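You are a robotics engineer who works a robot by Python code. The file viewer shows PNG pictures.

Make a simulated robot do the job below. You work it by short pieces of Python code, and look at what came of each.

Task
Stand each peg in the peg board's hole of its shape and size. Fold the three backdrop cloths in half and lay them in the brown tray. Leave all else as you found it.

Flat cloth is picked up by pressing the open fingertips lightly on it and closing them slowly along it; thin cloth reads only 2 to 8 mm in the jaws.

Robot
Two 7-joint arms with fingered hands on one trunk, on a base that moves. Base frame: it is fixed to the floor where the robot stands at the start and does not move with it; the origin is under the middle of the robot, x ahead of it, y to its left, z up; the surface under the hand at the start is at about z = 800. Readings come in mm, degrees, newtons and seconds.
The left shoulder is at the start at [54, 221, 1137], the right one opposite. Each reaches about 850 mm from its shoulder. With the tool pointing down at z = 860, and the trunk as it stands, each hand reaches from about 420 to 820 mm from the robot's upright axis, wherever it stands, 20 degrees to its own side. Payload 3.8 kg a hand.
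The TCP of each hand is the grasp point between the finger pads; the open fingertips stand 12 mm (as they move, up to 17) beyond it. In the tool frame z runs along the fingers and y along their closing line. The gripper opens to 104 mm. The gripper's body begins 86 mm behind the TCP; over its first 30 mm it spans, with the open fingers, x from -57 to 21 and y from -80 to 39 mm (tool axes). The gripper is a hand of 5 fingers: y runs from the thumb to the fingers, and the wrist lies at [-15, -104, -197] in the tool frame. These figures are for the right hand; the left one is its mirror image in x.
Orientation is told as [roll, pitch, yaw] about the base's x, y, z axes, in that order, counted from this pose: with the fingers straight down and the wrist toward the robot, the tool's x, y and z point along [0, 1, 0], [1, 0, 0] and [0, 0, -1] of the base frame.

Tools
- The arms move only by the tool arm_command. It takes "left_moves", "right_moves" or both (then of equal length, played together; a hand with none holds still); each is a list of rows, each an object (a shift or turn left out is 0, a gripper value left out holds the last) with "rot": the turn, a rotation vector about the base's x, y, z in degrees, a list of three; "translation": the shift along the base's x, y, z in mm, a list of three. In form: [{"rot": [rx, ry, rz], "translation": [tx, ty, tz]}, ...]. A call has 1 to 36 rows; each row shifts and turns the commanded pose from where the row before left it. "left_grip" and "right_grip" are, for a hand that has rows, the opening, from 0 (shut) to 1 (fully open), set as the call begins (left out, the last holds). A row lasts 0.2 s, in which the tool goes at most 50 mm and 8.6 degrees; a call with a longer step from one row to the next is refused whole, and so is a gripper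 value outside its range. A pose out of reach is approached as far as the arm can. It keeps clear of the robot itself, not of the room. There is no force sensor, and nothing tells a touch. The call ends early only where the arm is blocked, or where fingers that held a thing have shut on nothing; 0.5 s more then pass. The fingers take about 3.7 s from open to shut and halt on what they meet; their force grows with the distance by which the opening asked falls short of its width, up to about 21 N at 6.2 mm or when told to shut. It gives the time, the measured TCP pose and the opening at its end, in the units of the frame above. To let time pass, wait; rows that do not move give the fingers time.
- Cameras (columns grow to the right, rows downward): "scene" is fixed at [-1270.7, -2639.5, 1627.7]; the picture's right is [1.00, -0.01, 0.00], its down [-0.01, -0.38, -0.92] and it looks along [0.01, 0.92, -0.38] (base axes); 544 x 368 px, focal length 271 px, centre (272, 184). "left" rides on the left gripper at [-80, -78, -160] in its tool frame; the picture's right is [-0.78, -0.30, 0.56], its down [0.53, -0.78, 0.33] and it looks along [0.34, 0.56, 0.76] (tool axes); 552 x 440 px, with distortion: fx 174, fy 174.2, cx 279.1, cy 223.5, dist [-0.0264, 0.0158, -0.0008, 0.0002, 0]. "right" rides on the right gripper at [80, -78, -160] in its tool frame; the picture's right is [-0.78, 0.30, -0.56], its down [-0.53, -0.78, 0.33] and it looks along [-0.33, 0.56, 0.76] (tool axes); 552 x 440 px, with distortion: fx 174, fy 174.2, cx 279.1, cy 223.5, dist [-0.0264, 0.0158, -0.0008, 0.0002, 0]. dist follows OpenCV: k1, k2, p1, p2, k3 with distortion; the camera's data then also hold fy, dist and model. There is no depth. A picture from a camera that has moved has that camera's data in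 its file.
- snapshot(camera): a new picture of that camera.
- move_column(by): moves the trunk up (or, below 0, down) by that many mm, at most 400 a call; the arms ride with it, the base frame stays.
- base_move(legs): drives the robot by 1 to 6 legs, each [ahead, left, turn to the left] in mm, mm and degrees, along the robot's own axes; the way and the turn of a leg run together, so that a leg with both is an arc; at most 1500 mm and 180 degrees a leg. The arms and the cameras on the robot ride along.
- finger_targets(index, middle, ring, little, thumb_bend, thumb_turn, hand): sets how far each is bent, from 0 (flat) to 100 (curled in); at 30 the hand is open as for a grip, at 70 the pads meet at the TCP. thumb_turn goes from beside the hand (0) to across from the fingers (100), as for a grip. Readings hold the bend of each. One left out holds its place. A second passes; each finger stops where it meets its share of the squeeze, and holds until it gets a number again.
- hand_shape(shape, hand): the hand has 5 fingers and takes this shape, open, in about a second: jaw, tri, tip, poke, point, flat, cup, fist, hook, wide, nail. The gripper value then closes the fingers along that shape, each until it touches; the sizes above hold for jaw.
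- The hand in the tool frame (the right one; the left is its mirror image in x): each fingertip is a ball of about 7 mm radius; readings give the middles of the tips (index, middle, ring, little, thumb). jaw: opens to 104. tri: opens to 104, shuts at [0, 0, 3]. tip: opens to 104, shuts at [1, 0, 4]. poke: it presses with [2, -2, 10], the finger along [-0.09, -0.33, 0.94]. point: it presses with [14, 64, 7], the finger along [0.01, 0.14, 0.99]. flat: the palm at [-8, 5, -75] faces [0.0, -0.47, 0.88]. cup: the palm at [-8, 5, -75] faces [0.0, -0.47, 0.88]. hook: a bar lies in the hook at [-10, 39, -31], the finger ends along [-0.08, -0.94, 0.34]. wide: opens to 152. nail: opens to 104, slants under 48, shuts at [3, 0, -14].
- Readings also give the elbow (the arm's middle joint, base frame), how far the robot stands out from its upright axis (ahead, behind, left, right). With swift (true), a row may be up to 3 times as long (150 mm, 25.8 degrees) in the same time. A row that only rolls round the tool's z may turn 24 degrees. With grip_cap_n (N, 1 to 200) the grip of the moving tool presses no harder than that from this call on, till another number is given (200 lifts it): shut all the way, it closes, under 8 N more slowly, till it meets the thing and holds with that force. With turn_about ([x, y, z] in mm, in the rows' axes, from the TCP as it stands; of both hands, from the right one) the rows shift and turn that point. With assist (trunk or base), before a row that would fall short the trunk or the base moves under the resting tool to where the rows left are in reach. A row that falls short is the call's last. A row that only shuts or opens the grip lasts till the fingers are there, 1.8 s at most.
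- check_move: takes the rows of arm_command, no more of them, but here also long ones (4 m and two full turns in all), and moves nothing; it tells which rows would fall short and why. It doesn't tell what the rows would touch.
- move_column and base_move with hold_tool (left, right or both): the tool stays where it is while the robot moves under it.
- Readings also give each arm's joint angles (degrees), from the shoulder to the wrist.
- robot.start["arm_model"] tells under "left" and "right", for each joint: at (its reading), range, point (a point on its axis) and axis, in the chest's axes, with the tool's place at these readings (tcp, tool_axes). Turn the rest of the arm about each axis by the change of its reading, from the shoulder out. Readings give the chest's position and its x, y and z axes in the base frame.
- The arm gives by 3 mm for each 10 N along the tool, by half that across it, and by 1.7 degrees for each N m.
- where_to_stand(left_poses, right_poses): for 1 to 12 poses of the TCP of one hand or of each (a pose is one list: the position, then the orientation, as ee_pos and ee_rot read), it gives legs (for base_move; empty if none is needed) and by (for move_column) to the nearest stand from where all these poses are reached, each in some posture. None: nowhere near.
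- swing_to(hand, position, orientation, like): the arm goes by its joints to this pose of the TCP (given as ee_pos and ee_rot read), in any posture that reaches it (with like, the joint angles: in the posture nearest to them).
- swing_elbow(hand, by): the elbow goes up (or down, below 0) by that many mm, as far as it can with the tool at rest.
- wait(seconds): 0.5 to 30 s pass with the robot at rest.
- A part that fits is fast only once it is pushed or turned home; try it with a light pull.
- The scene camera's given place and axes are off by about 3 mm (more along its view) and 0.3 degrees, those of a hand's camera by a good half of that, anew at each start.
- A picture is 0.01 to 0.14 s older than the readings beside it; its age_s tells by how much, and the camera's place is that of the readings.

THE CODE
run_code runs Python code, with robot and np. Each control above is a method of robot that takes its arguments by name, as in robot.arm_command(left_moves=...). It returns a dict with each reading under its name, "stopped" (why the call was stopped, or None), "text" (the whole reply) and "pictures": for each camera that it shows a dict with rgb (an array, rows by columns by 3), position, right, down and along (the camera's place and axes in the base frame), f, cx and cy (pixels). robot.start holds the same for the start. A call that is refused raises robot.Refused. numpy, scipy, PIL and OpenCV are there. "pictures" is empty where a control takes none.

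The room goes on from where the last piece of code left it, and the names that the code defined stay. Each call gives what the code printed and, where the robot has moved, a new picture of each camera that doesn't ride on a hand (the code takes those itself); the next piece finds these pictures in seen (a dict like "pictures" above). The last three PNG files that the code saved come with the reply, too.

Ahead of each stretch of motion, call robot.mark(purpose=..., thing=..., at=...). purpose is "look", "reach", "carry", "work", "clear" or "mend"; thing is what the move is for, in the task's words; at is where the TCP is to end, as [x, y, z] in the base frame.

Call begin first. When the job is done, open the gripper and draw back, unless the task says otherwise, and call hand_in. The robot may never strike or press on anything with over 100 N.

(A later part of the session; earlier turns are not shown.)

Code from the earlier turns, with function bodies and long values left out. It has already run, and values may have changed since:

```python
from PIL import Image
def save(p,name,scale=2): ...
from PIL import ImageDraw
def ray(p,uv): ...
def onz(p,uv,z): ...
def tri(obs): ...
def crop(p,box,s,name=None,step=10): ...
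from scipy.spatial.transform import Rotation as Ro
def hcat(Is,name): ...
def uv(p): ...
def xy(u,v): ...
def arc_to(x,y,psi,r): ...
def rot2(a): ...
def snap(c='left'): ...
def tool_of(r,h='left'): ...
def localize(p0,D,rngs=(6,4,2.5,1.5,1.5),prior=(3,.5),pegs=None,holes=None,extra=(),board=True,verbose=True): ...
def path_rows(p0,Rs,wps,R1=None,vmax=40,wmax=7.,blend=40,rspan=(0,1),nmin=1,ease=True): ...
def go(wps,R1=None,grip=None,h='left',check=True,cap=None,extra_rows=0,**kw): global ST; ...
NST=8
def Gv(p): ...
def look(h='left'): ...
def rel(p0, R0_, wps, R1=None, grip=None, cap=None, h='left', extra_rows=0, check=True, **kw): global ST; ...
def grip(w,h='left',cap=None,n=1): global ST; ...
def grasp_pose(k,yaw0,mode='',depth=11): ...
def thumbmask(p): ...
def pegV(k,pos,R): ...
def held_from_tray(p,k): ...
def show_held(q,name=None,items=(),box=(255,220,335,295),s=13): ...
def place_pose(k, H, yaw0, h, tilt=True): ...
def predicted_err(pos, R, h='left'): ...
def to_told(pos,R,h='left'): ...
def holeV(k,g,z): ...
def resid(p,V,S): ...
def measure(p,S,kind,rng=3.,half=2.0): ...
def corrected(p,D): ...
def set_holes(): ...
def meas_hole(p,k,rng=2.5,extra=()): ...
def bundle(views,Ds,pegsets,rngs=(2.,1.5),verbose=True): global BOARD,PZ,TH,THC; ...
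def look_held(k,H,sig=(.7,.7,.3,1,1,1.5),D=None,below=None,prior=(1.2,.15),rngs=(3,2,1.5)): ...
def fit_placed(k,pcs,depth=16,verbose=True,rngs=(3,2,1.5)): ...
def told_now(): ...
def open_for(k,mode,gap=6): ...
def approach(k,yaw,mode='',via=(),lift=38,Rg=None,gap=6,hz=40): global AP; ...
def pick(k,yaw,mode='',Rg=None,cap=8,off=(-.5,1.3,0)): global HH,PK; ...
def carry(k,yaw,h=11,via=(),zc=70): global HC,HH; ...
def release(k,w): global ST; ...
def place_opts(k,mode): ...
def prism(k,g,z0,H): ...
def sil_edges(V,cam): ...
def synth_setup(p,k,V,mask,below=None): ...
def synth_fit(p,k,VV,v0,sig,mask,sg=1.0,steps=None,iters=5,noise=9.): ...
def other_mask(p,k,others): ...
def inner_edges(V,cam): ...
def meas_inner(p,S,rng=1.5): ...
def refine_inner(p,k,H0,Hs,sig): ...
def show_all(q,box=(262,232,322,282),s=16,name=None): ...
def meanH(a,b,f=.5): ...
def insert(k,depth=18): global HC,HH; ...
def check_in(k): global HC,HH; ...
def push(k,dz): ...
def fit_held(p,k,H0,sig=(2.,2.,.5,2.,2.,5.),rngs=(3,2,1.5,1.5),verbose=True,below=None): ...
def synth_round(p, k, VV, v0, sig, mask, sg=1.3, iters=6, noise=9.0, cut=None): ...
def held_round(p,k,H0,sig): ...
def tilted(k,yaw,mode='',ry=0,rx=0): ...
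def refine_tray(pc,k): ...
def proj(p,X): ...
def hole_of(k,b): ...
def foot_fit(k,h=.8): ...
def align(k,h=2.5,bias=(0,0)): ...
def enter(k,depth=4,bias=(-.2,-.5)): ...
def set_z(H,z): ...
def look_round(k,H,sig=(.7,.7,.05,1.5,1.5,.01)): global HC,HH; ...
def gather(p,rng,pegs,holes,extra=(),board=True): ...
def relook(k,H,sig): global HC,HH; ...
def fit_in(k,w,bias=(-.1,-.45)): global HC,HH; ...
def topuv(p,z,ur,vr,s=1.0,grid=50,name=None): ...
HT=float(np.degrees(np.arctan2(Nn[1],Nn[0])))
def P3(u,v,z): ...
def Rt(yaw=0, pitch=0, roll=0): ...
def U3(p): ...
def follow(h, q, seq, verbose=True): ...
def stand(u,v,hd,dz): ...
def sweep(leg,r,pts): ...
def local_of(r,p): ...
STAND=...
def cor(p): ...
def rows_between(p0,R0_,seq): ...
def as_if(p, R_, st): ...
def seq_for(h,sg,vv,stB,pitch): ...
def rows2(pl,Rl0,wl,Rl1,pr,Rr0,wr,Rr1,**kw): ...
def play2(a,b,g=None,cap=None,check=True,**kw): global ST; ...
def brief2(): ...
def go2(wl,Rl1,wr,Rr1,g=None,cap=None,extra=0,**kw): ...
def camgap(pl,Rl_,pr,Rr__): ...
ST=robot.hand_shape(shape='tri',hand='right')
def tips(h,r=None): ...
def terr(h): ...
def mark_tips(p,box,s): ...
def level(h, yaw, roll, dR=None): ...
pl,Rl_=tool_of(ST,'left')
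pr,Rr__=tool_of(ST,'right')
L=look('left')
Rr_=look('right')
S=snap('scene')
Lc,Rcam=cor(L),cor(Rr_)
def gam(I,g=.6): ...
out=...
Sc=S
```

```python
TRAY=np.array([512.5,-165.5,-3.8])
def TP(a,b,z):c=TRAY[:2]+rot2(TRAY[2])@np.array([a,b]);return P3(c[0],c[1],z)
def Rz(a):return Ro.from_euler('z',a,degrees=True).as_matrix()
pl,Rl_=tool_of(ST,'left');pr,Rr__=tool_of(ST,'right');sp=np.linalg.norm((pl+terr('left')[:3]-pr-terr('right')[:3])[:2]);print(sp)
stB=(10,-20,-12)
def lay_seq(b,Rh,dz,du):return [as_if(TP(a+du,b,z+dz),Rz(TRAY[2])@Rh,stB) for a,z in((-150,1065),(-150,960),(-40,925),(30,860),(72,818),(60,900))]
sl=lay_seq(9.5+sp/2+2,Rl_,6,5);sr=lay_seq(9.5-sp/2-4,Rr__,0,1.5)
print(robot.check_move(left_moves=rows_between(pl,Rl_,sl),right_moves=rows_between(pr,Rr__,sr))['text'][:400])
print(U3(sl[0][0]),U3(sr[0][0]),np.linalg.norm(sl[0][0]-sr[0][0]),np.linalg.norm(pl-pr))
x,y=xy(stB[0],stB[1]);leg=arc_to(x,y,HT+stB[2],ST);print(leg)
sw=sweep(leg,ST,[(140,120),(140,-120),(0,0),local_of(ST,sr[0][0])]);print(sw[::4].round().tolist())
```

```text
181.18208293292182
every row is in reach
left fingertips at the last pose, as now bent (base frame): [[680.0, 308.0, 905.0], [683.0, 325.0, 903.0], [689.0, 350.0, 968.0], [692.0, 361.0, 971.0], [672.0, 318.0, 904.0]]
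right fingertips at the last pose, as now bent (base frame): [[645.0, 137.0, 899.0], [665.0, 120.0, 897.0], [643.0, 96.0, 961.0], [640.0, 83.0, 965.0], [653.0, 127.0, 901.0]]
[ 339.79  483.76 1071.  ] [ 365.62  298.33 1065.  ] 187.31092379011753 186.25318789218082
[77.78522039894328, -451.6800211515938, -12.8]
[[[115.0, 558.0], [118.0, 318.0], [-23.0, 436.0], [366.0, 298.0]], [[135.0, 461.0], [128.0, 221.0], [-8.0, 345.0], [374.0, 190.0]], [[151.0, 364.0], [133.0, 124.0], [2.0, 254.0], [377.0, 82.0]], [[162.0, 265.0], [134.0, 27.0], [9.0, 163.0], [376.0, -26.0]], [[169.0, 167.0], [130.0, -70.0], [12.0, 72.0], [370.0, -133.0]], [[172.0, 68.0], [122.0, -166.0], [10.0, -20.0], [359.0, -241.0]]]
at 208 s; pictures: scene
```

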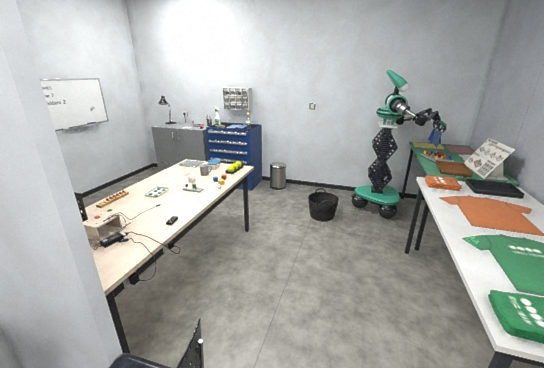

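```python
def pair_mid():return (np.array(ST['left_ee_pos'])+np.array(ST['right_ee_pos']))/2
def pair_rows(wps,dR=np.eye(3),**kw):
    m=pair_mid();rows=path_rows(m,np.eye(3),wps,dR,**kw);out=[]
    for h in('left','right'):
        d=np.array(ST[h+'_ee_pos'])-m;rr=[]
        for r in rows:
            d2=Ro.from_rotvec(r['rot'],degrees=True).as_matrix()@d
            rr.append({'translation':[float(v) for v in np.array(r['translation'])+d2-d],'rot':r['rot']});d=d2
        out.append(rr)
    return out
def pair_go(wps,dR=np.eye(3),g=None,**kw):
    a,b=pair_rows(wps,dR,**kw);return play2(a,b,g)
def drive(st,purpose=None):
    global ST,STAND
    x,y=xy(st[0],st[1]);leg=arc_to(x,y,HT+st[2],ST)
    ST=robot.base_move(legs=[leg]);STAND=min(STAND+1,NST-1)
    x,y,psi=ST['robot x, y, heading'];print('stand',uv(np.array([x,y])).round(),round(psi-HT,1),ST['stopped']);brief2()
def both(s=2):
    global L,Rr_,Lc,Rcam
    L=look('left');Rr_=look('right');Lc,Rcam=cor(L),cor(Rr_);save(L,'l.png',s);save(Rr_,'r.png',s)
robot.mark(purpose='carry',thing='blue backdrop cloth',at=[float(v) for v in TP(72,100,822)])
if pair_go([(sl[0][0]+sr[0][0])/2],Rz(7.3),vmax=25):
    drive(stB);both()
```

```text
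left uvz [ 343.   483.7 1071.3] rpy [-8.0, -1.8, -19.4] w 0.0 q [  17.   21.  -38.  138.    7. -102.   49.] elb [  91.  747. 1061.] bend [72.0, 73.0, 100.0, 100.0, 65.0, 100.0]
right uvz [ 362.9  299.  1065.5] rpy [8.2, -1.4, -3.3] w 1.6 q [  55.   72.  -67.  137. -132.   60. -122.] elb [  98.  -52. 1262.] bend [72.0, 65.0, 100.0, 100.0, 74.0, 100.0]
t 210.1 chest z 1321.9 out [440.0, 370.0, 380.0, 560.0] 
stand [  9. -22.] -11.9 None
left uvz [ 376.8  -50.2 1071.1] rpy [-8.0, -1.7, -31.8] w 0.0 q [  17.   21.  -38.  138.    7. -102.   48.] elb [ 187.  259. 1061.] bend [72.0, 72.0, 100.0, 100.0, 65.0, 100.0]
right uvz [ 356.5 -236.  1065.1] rpy [8.1, -1.3, -15.7] w 1.6 q [  55.   72.  -67.  137. -132.   60. -122.] elb [  22. -525. 1262.] bend [72.0, 65.0, 100.0, 100.0, 74.0, 100.0]
t 213.3 chest z 1321.8 out [440.0, 380.0, 380.0, 560.0]
at 213 s; pictures: scene, l.png, r.png
```

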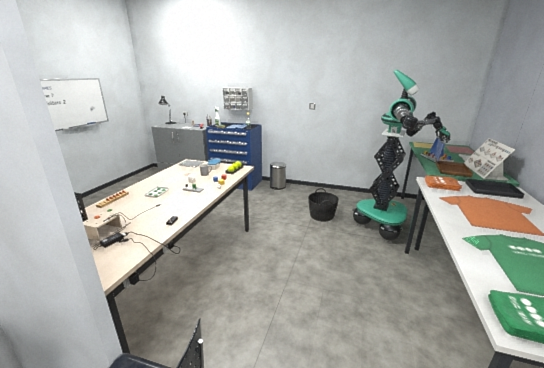

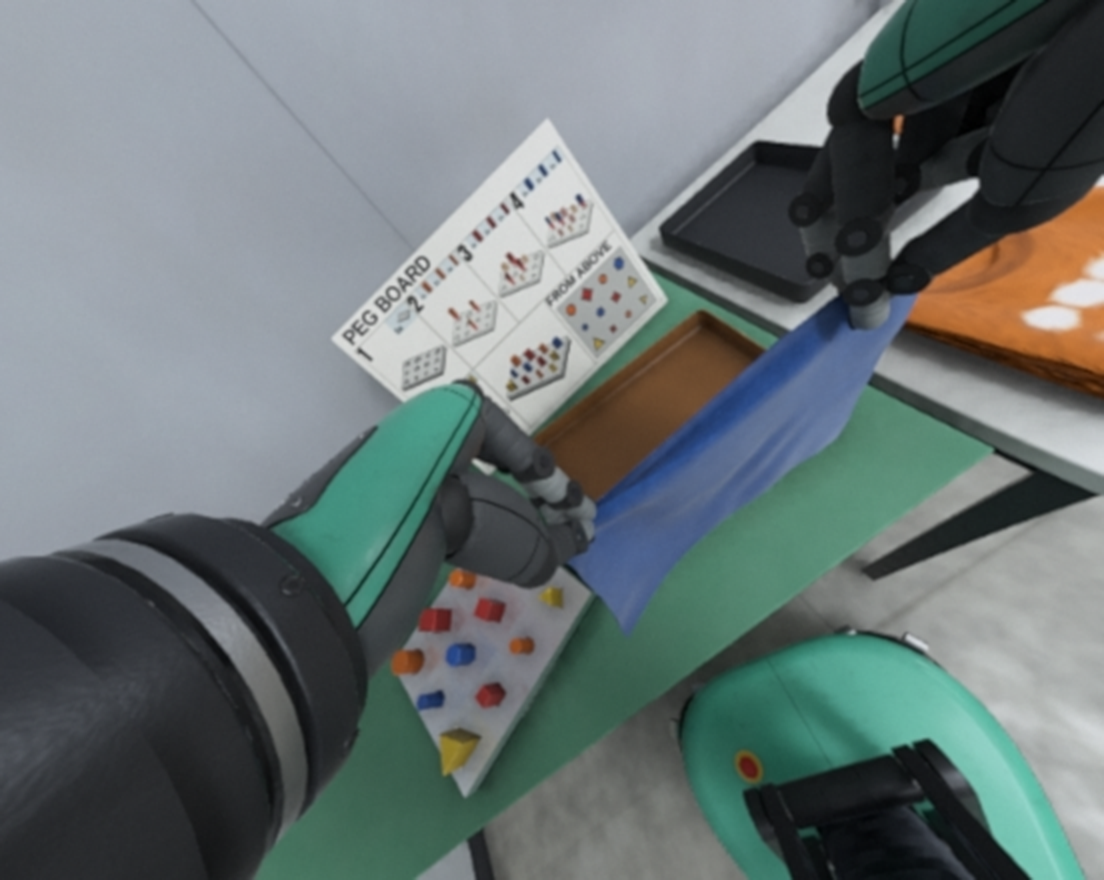

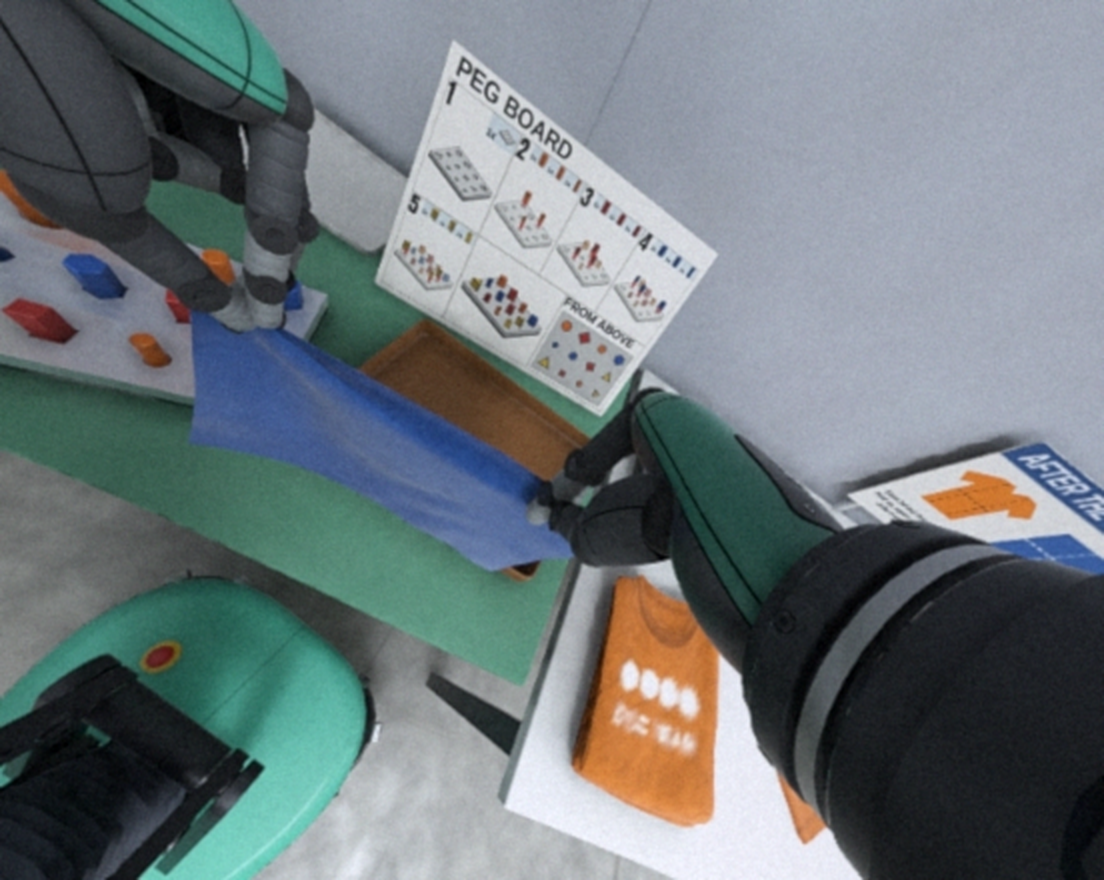

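```python
def tray_lines(I,ur,vr,s):
    d=ImageDraw.Draw(I)
    pts=[uv(TP(a,b,0)) for a,b in((-121,160),(121,160),(121,-160),(-121,-160),(-121,160))]
    d.line([((vr[1]-p[1])*s,(ur[1]-p[0])*s) for p in pts],fill=(255,0,0));return I
ur,vr=(280,760),(-380,100)
hcat([tray_lines(topuv(p,826,ur,vr,1.7),ur,vr,1.7) for p in(Lc,Rcam)],'t.png')
for a_,b_ in[((667,300),(600,415)),((548,119),(717,254)),((332,340),(453,41))]:
    X_,r_=tri([(Lc,np.array(a_)/2-.25),(Rcam,np.array(b_)/2-.25)]);print(U3(X_).round(),r_)
print(U3(onz(Rcam,np.array((376,283))/2-.25,800)),U3(onz(Rcam,np.array((600,415))/2-.25,800)),U3(onz(Lc,np.array((667,300))/2-.25,800)))
```

```text
[ 682. -320.  823.] [array([0., 0.]), array([ 0., -0.])]
[ 835. -314. 1066.] [array([-0. , -0.1]), array([-0.,  0.])]
[ 815.   97. 1061.] [array([-0.3, -0.3]), array([-0.2,  0.5])]
[670.63  86.35 800.  ] [ 705.18 -328.1   800.  ] [ 704.65 -333.63  800.  ]
at 213 s; pictures: t.png
```

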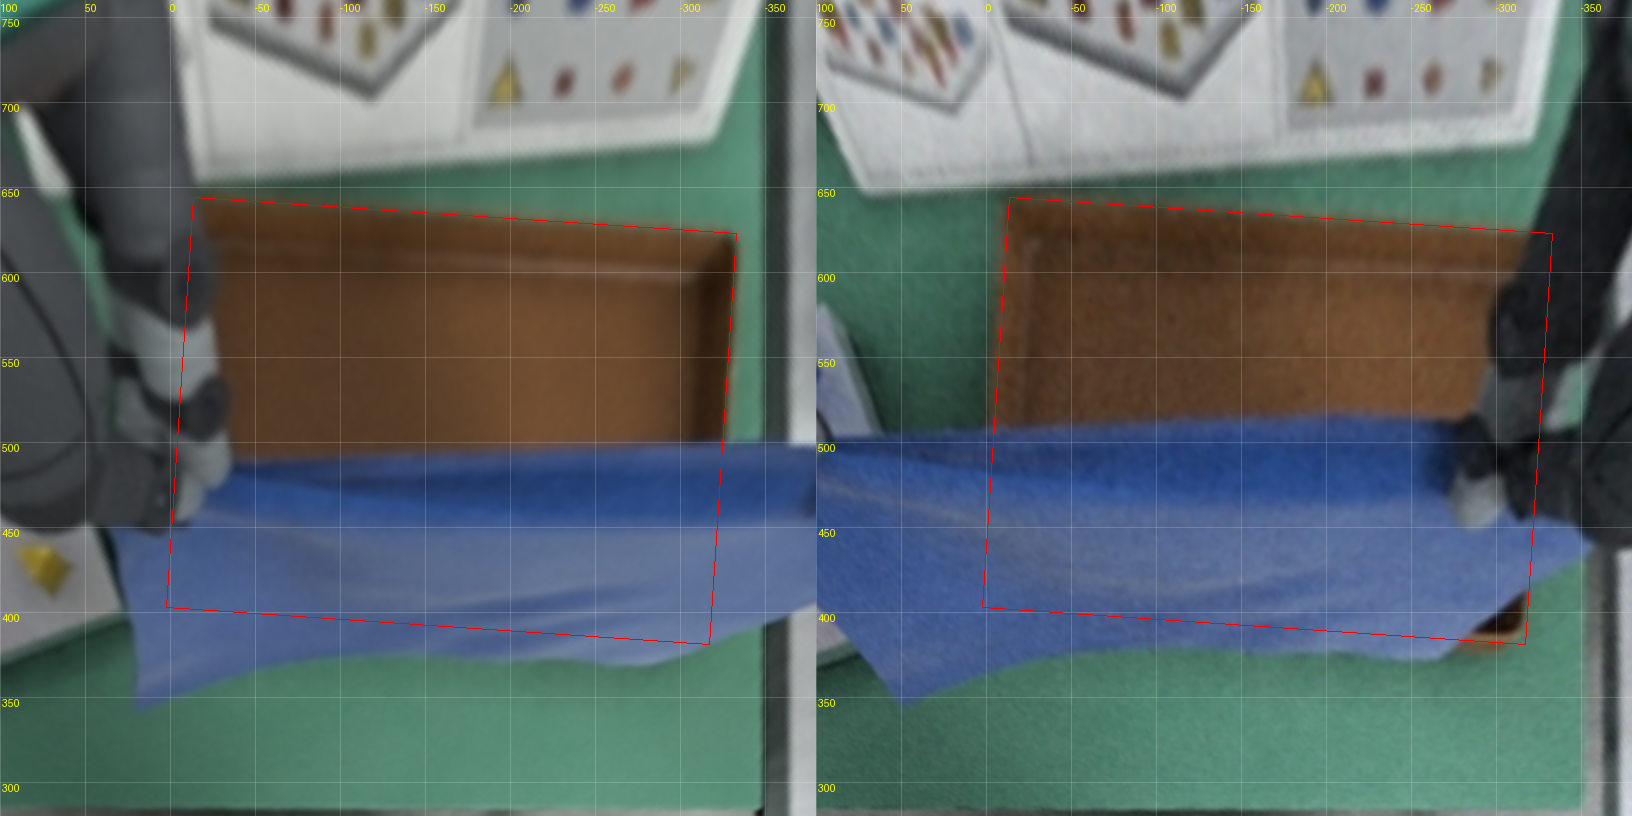

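```python
def mid_err():return (terr('left')[:3]+terr('right')[:3])/2
e=mid_err();print(U3(e));b0=9.5
wps=[TP(a,b0,z)-e for a,z in((-182,950),(-100,940),(-40,915),(20,868),(70,824))]
robot.mark(purpose='carry',thing='blue backdrop cloth',at=[float(v) for v in TP(70,100,826)])
pair_go(wps,Rz(.9),vmax=20,blend=[25,30,30,30]);both()
```

```text
[-2.55  1.8  -1.87]
left uvz [593.9 -70.7 829. ] rpy [-7.9, -1.5, -30.9] w 0.0 q [ 32.  11. -40.  63.  11. -47.  38.] elb [ 242.  193. 1084.] bend [71.0, 74.0, 100.0, 100.0, 66.0, 100.0]
right uvz [ 576.7 -256.3  823.4] rpy [8.4, -1.5, -14.6] w 1.6 q [  54.   23.  -79.   51. -119.   27. -160.] elb [ 183. -374. 1159.] bend [72.0, 65.0, 100.0, 100.0, 74.0, 100.0]
t 218.5 chest z 1321.5 out [660.0, 380.0, 330.0, 380.0]
at 219 s; pictures: scene, l.png, r.png
```

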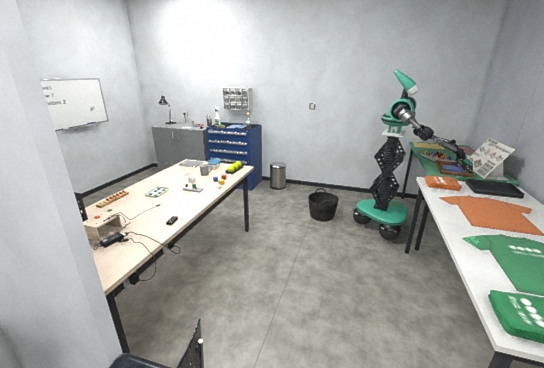

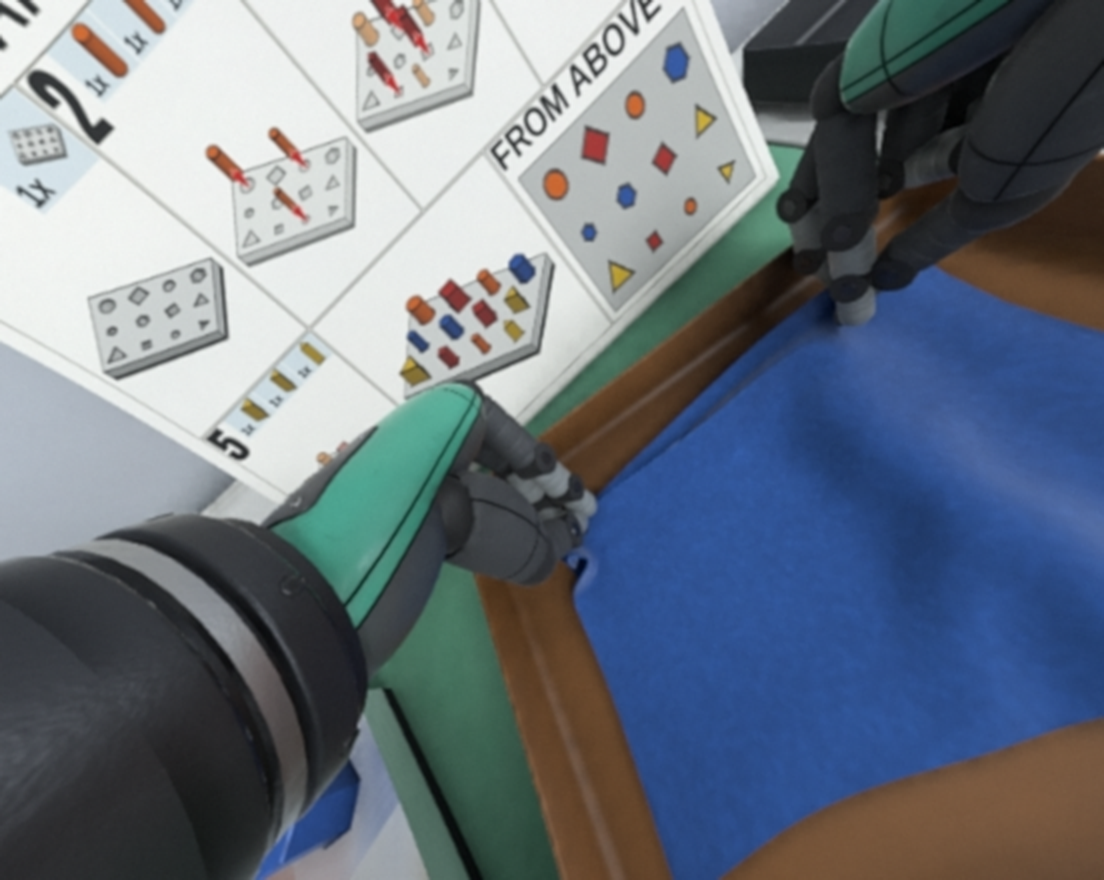

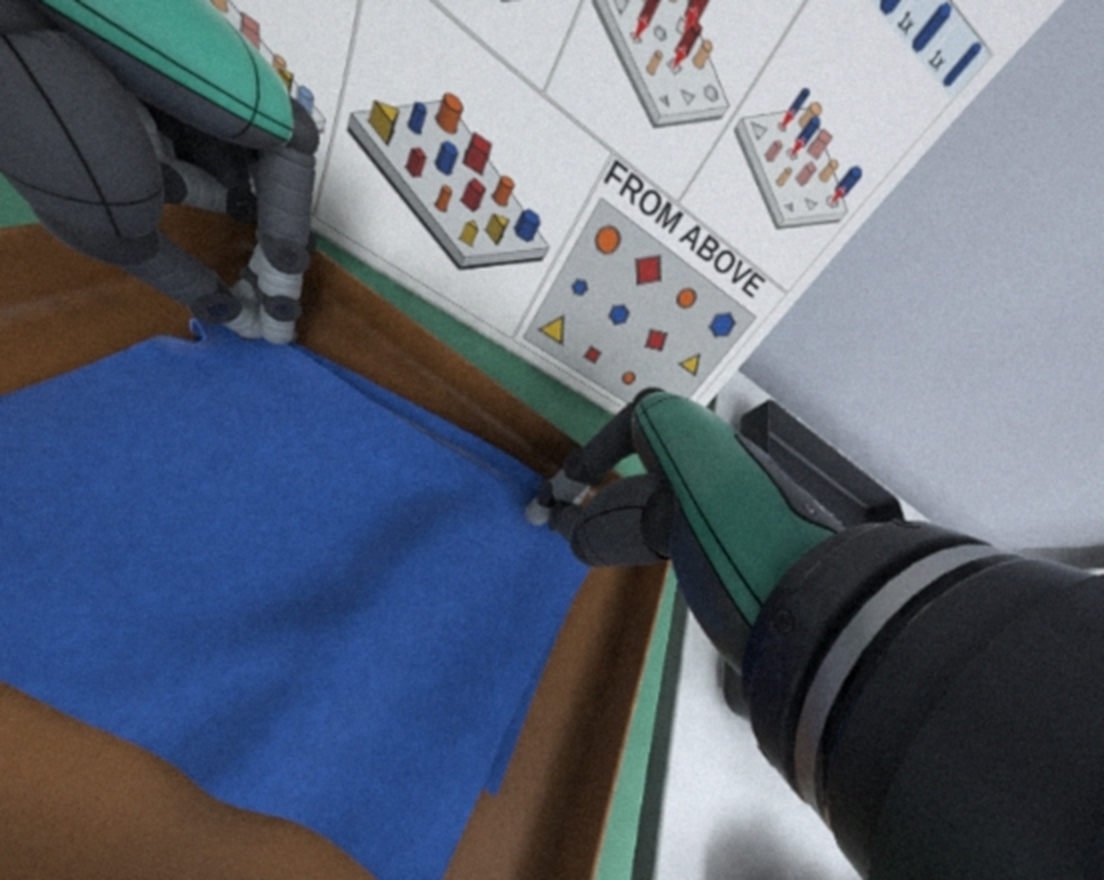

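```python
ur,vr=(370,660),(-350,20)
hcat([gam(tray_lines(topuv(p,806,ur,vr,2.3),ur,vr,2.3),.7) for p in(Lc,Rcam)],'t.png')
hcat([gam(crop(L,(265,240,335,320),9)),gam(crop(Rr_,(65,135,165,215),9))],'a.png')
```

```text
at 219 s; pictures: t.png, a.png
```

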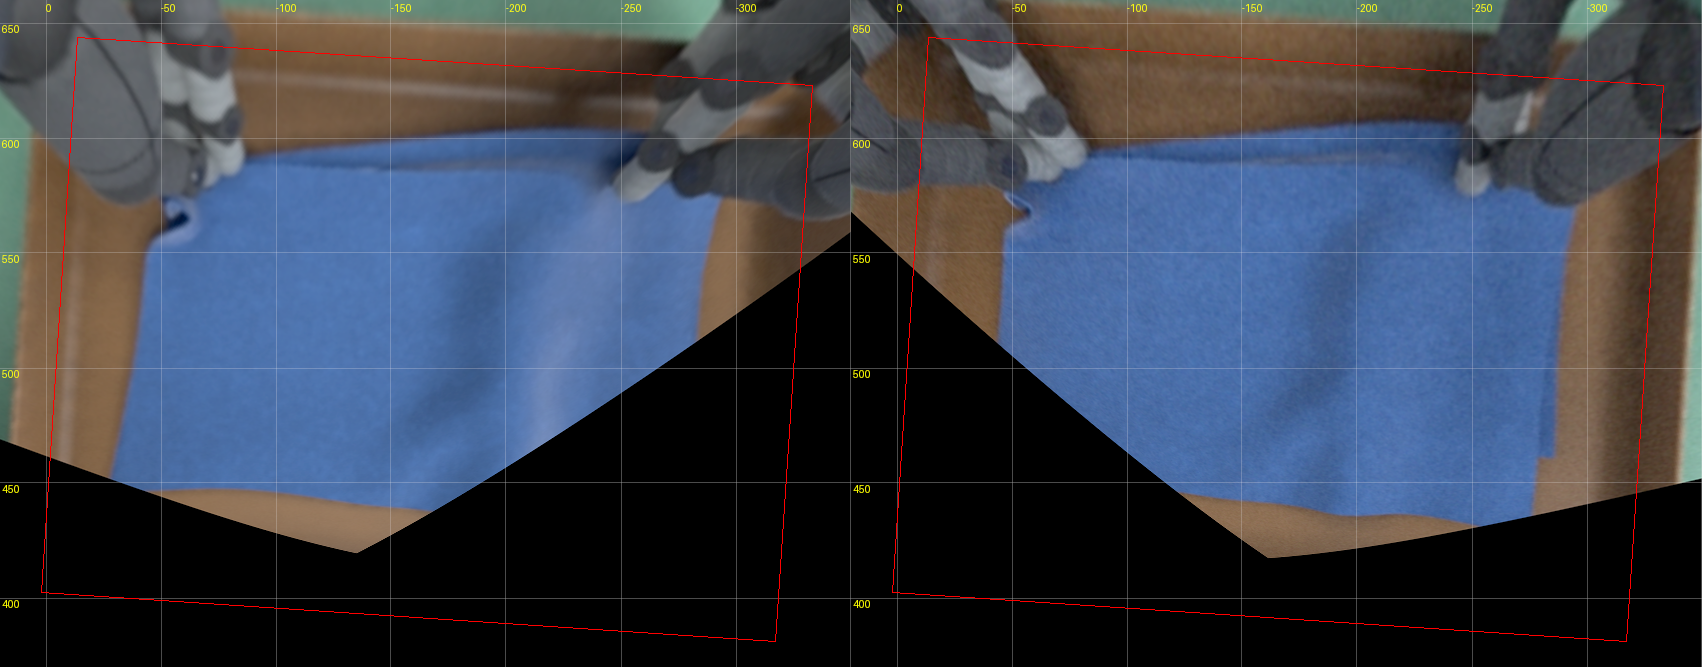

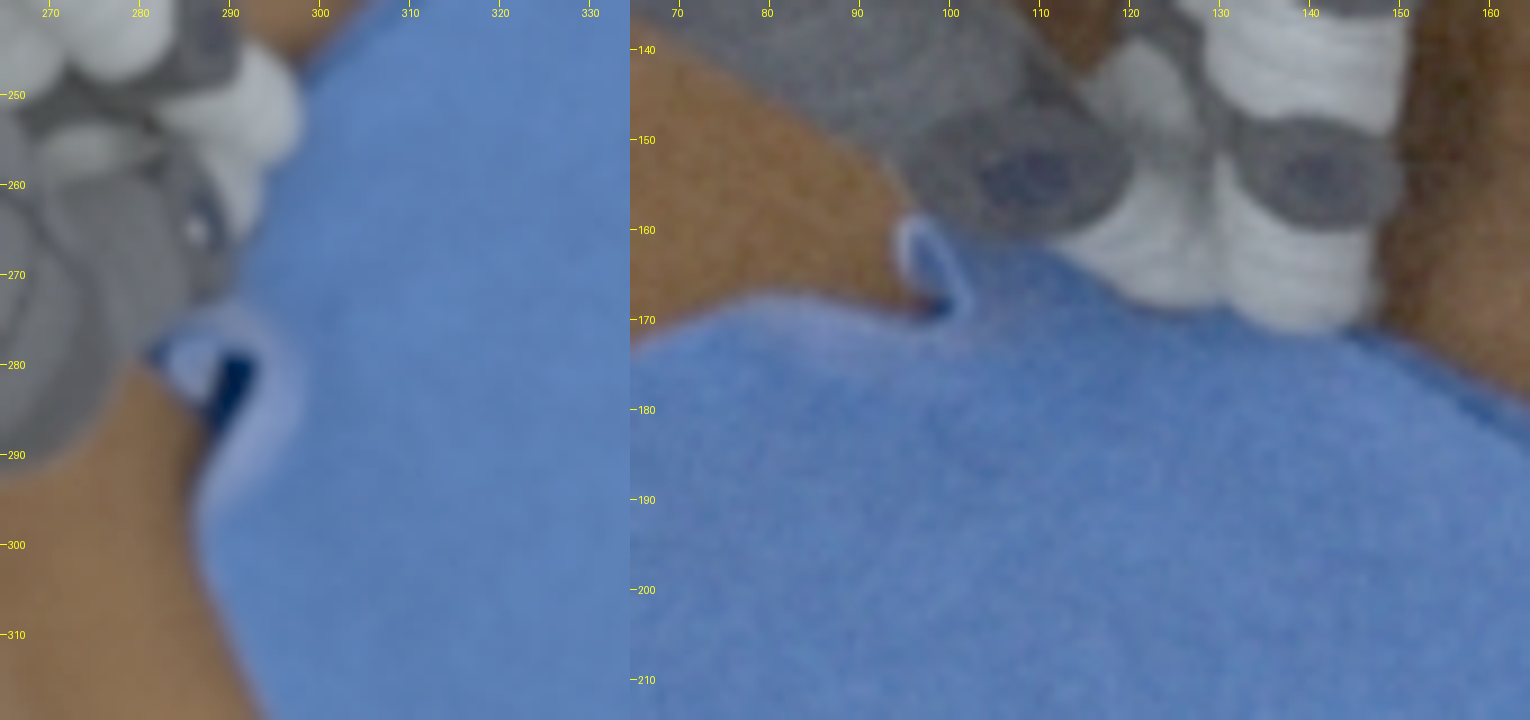

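```python
e=mid_err()
robot.mark(purpose='mend',thing='blue backdrop cloth',at=[float(v) for v in TP(-72,100,826)])
pair_go([TP(a,b0,z)-e for a,z in((80,900),(114,988))],vmax=22,blend=30);both()
S=snap('scene');crop(S,(400,100,500,190),9,'s.png');
```

```text
left uvz [639.4 -73.2 994.1] rpy [-7.9, -1.5, -30.8] w 0.0 q [ 44.  13. -36.  74.  20. -67.  34.] elb [ 289.  196. 1128.] bend [70.0, 71.0, 95.0, 96.0, 67.0, 100.0]
right uvz [ 621.3 -259.   987.2] rpy [8.4, -1.5, -14.8] w 1.6 q [  68.   28.  -76.   63. -115.   45. -157.] elb [ 202. -403. 1224.] bend [72.0, 65.0, 100.0, 100.0, 74.0, 100.0]
t 221.0 chest z 1322.0 out [710.0, 380.0, 340.0, 410.0]
at 222 s; pictures: scene, l.png, r.png, s.png
```

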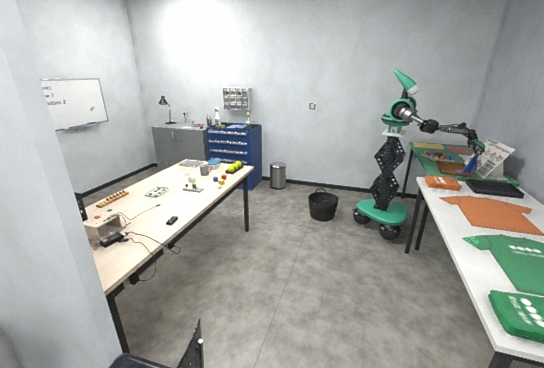

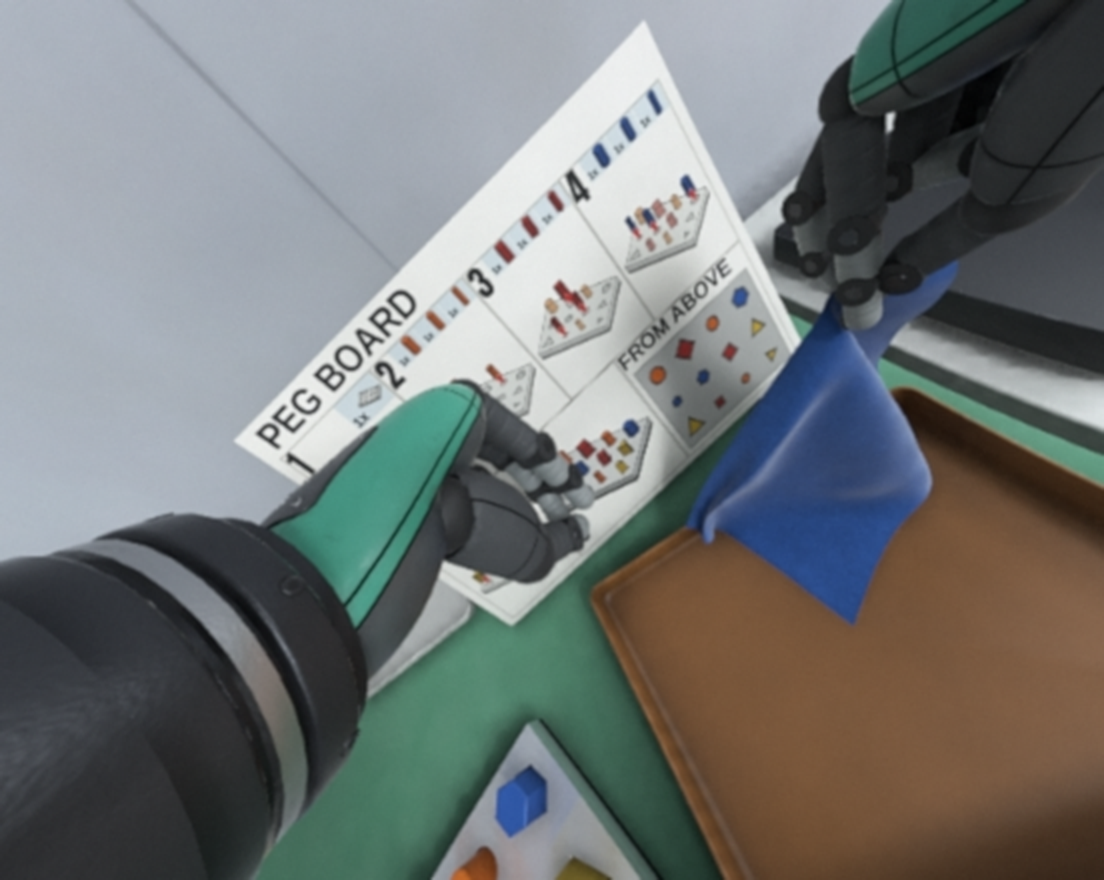

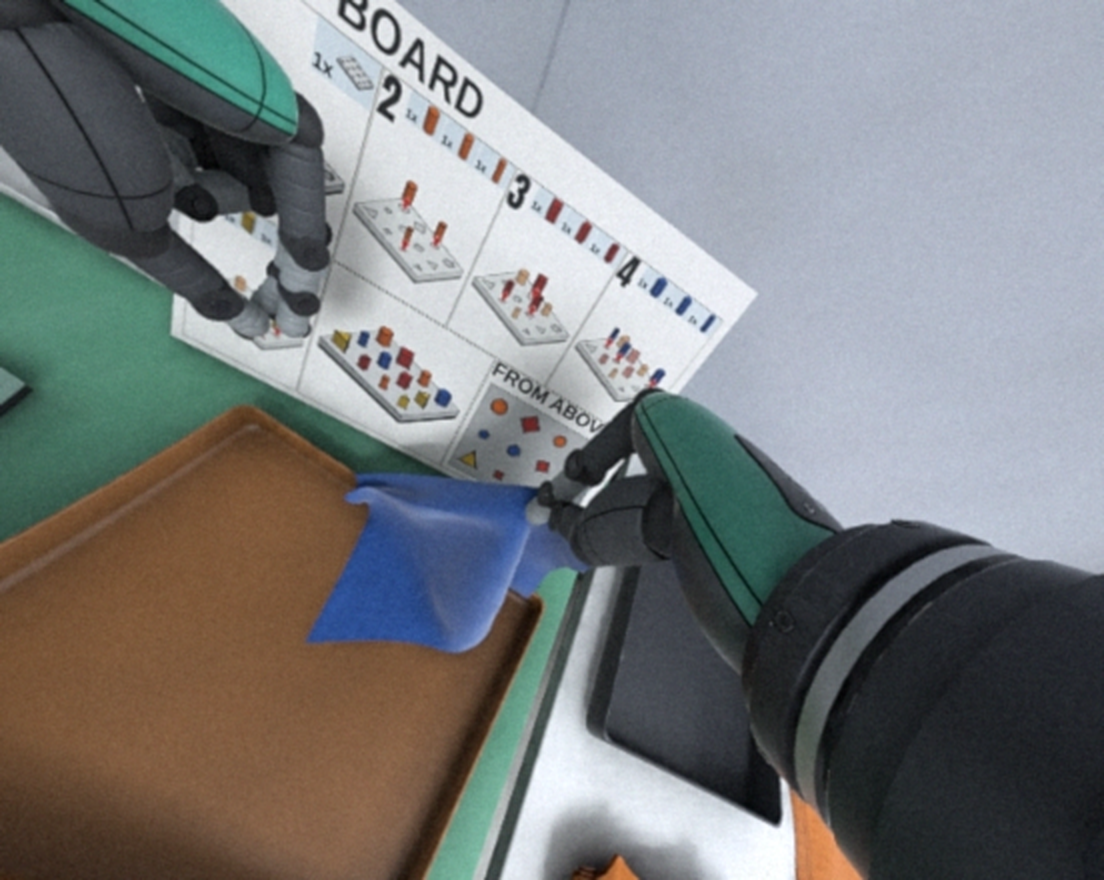

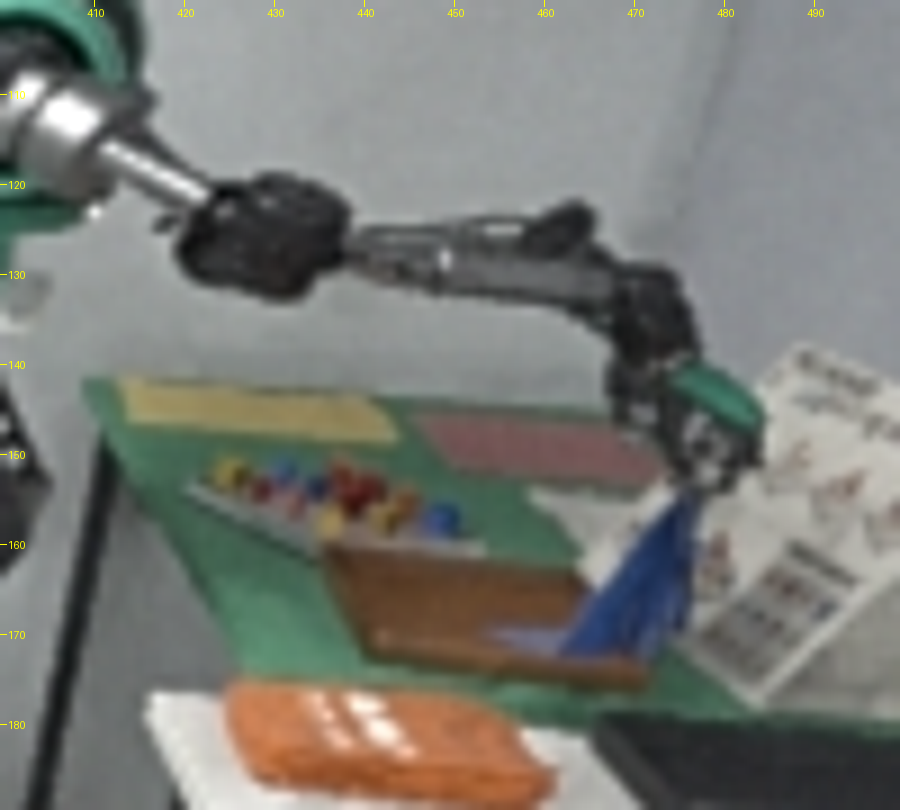

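```python
print(ST['text'])
gam(crop(L,(330,100,490,320),6),.55).save('a.png');gam(crop(Rr_,(145,215,305,335),8),.55).save('b.png')
for a_,b_ in[((852,624),(308,642)),((708,543),(362,505)),((689,525),(346,495)),((930,490),(462,651))]:
    X_,r_=tri([(Lc,np.array(a_)/2-.25),(Rcam,np.array(b_)/2-.25)]);print(U3(X_).round(),r_)
```

```text
time: 221.0
left_ee_pos: [582.2, -274.3, 994.1]
left_ee_rot: [-7.9, -1.5, -30.8]
left_gripper_width: 0.0
left_shape: tri
left_bend: [70.0, 71.0, 95.0, 96.0, 67.0, 100.0]
left_fingertips: [[-8.3, 3.4, 4.5], [10.0, 3.5, 3.6], [24.8, -6.5, -55.6], [36.0, -9.7, -61.5], [0.1, -10.9, 1.9]]
left_joint angles: [44.0, 12.9, -35.9, 74.0, 19.9, -67.3, 33.5]
left_elbow: [336.9, 93.1, 1127.9]
right_ee_pos: [505.5, -444.5, 987.2]
right_ee_rot: [8.4, -1.5, -14.8]
right_gripper_width: 1.6
right_shape: tri
right_bend: [72.0, 65.0, 100.0, 100.0, 74.0, 100.0]
right_fingertips: [[6.7, -4.8, 2.3], [-10.3, 16.3, 2.3], [-25.3, -3.4, -65.5], [-36.7, -6.5, -71.6], [-3.2, 4.1, -0.6]]
right_joint angles: [67.9, 28.2, -75.7, 62.8, -115.3, 44.7, -157.1]
right_elbow: [62.0, -446.2, 1224.0]
left joints allow a turn about the tool's z of: [80.0, -70.0]
right joints allow a turn about the tool's z of: [80.0, 0.0]
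trunk travel left (down, up): [-392.0, 65.0]
robot x, y, heading: [1.4, -23.8, -30.6]
stands out: [710.0, 380.0, 340.0, 410.0]
chest position: [-20.0, -9.8, 1322.0]
chest axes: [[0.861, -0.5084, -0.0124], [0.5084, 0.8611, 0.0001], [0.0106, -0.0064, 0.9999]]
[ 513. -171.  792.] [array([-1. , -1.2]), array([-1. ,  1.1])]
[ 626. -131.  772.] [array([-1.2, -1.8]), array([-1.6,  1.5])]
[ 624. -126.  828.] [array([3.1, 3.1]), array([ 2.5, -3.7])]
[ 553. -284.  800.] [array([-1.5, -1.3]), array([-0.9,  1.4])]
at 222 s; pictures: a.png, b.png
```

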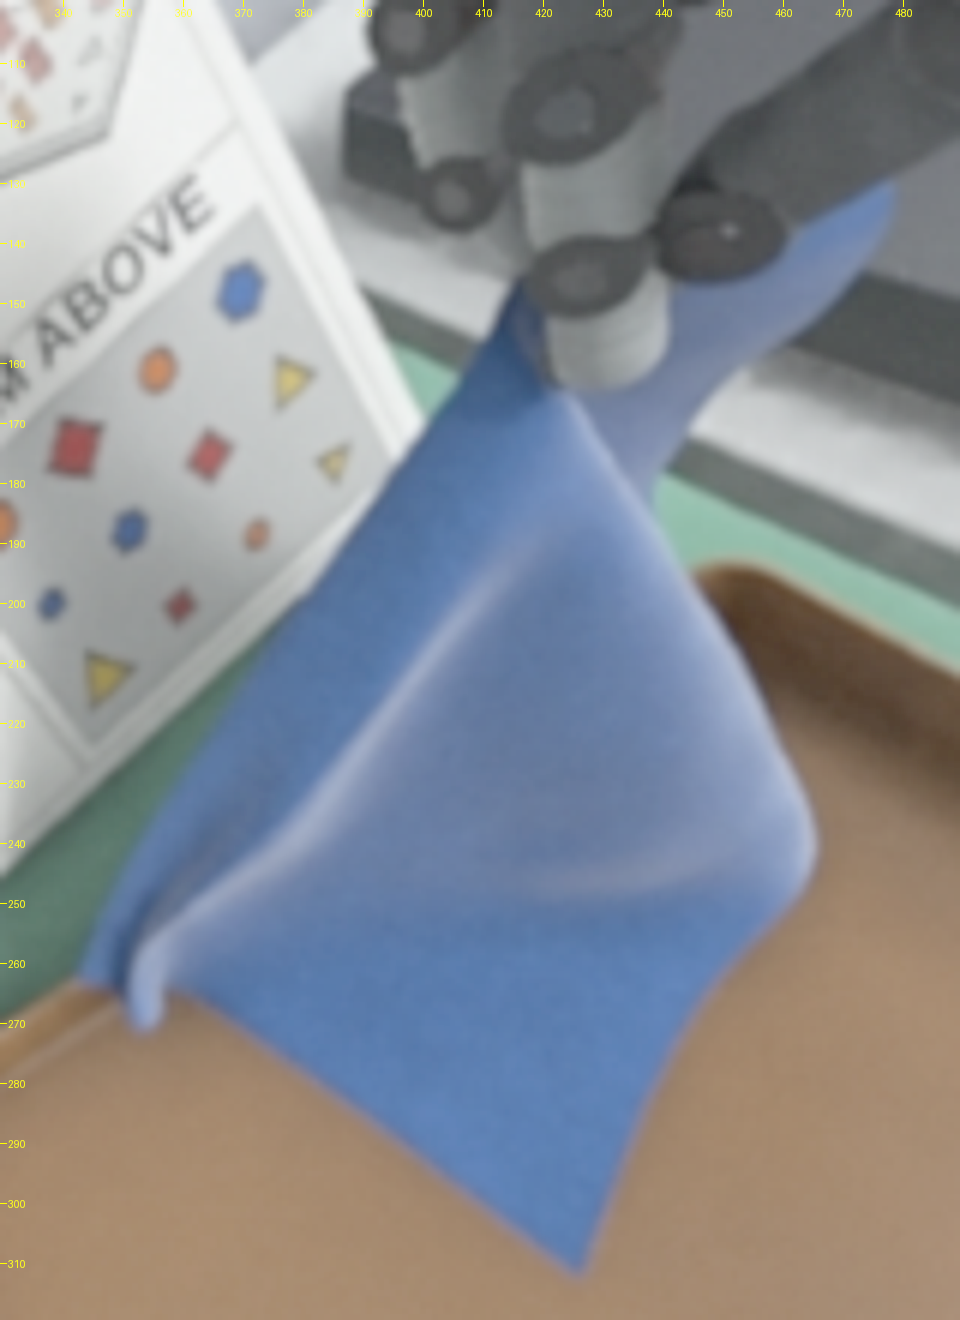

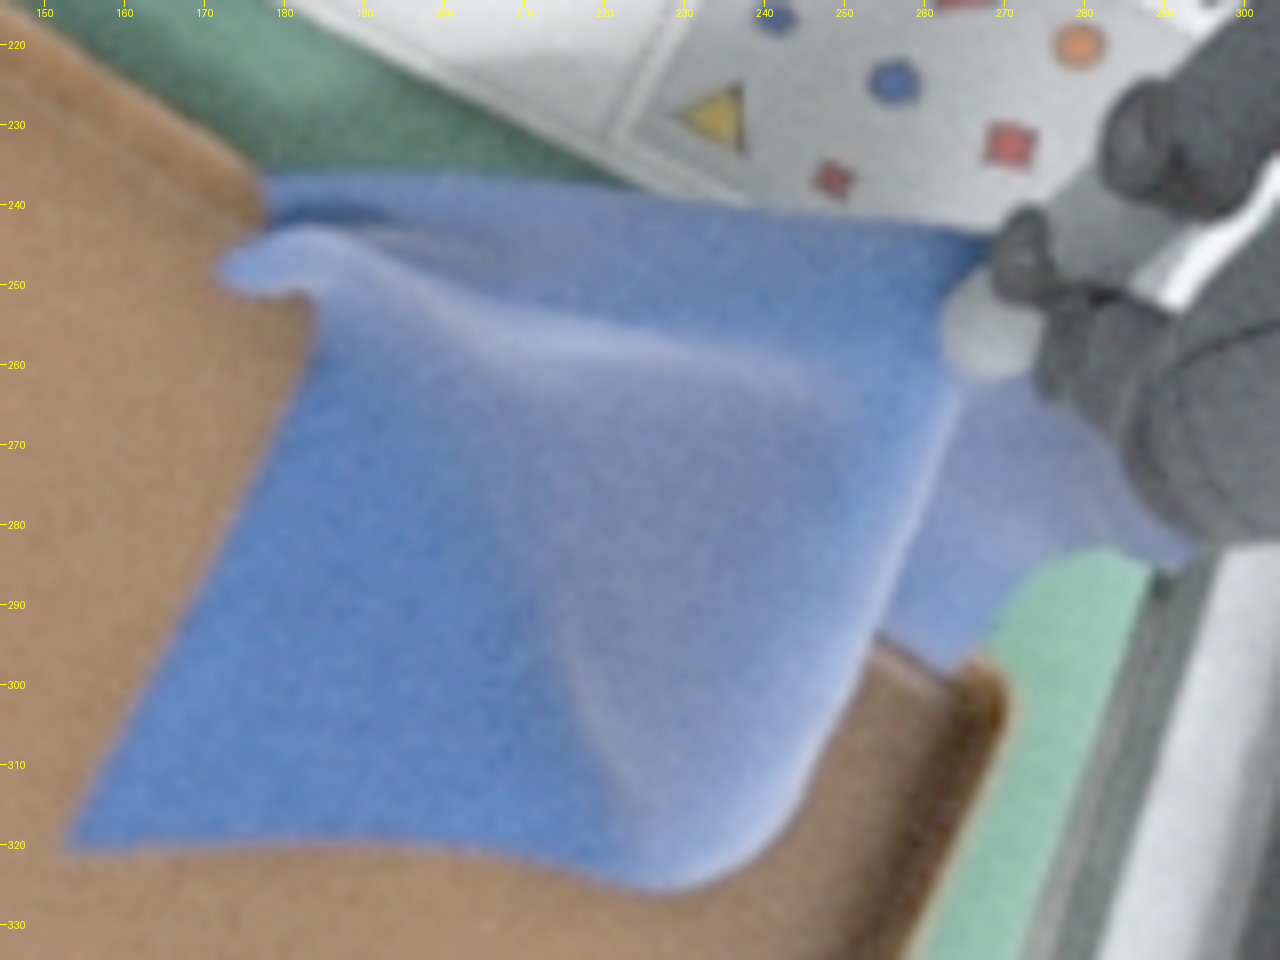

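```python
for p,px in((Lc,(426,312)),(Rcam,(152.7,320.8))):print(U3(onz(p,np.array(px,float),807)).round(1))
for p,px in((Lc,(380,279)),(Lc,(445,270)),(Rcam,(173,283)),(Rcam,(195,319.5))):print(U3(onz(p,np.array(px,float),807)).round(1))
robot.mark(purpose='mend',thing='blue backdrop cloth',at=[float(v) for v in P3(548,-182,815)])
ST=robot.hand_shape(shape='tip',hand='left');print(ST['left_fingertips'])
e=terr('left')[:3]
go([P3(560,-120,940),P3(535,-175,858)-e],Rt(-4,1.5,0),grip=32,vmax=17);brief2();print(ST['left_fingertips']);both()
```

```text
[ 512.6 -168.   807. ]
[ 515.5 -171.2  807. ]
[ 580.1 -153.4  807. ]
[ 539.3 -232.3  807. ]
[ 571.9 -161.1  807. ]
[ 540.  -224.5  807. ]
[[-2.8, 57.0, 2.8], [8.5, -6.3, -44.6], [24.6, -8.5, -57.1], [36.1, -8.0, -64.2], [-0.4, -54.8, 2.7]]
t 226.2 left [455.1, -338.4, 865.7] [-0.1, -1.7, -22.8] w 30.8 q [39.2, -1.3, -56.1, 61.3, -3.7, -66.3, 63.8] elb [277.9, 34.7, 1104.9] chest z 1322.5  
left uvz [ 539.6 -174.6  865.7] rpy [-0.1, -1.7, -22.8] w 30.8 q [ 39.  -1. -56.  61.  -4. -66.  64.] elb [ 252.  122. 1105.] bend [57.0, 93.0, 95.0, 96.0, 58.0, 100.0]
right uvz [ 621.7 -258.9  986.8] rpy [8.4, -1.5, -14.8] w 1.6 q [  68.   28.  -76.   62. -115.   45. -157.] elb [ 202. -401. 1224.] bend [72.0, 65.0, 100.0, 100.0, 74.0, 100.0]
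t 226.2 chest z 1322.5 out [710.0, 380.0, 330.0, 400.0] 
[[0.2, 22.8, 4.0], [8.8, -4.3, -47.4], [25.2, -6.5, -55.3], [35.8, -8.2, -61.1], [-0.5, -23.6, 3.0]]
at 226 s; pictures: scene, l.png, r.png
```

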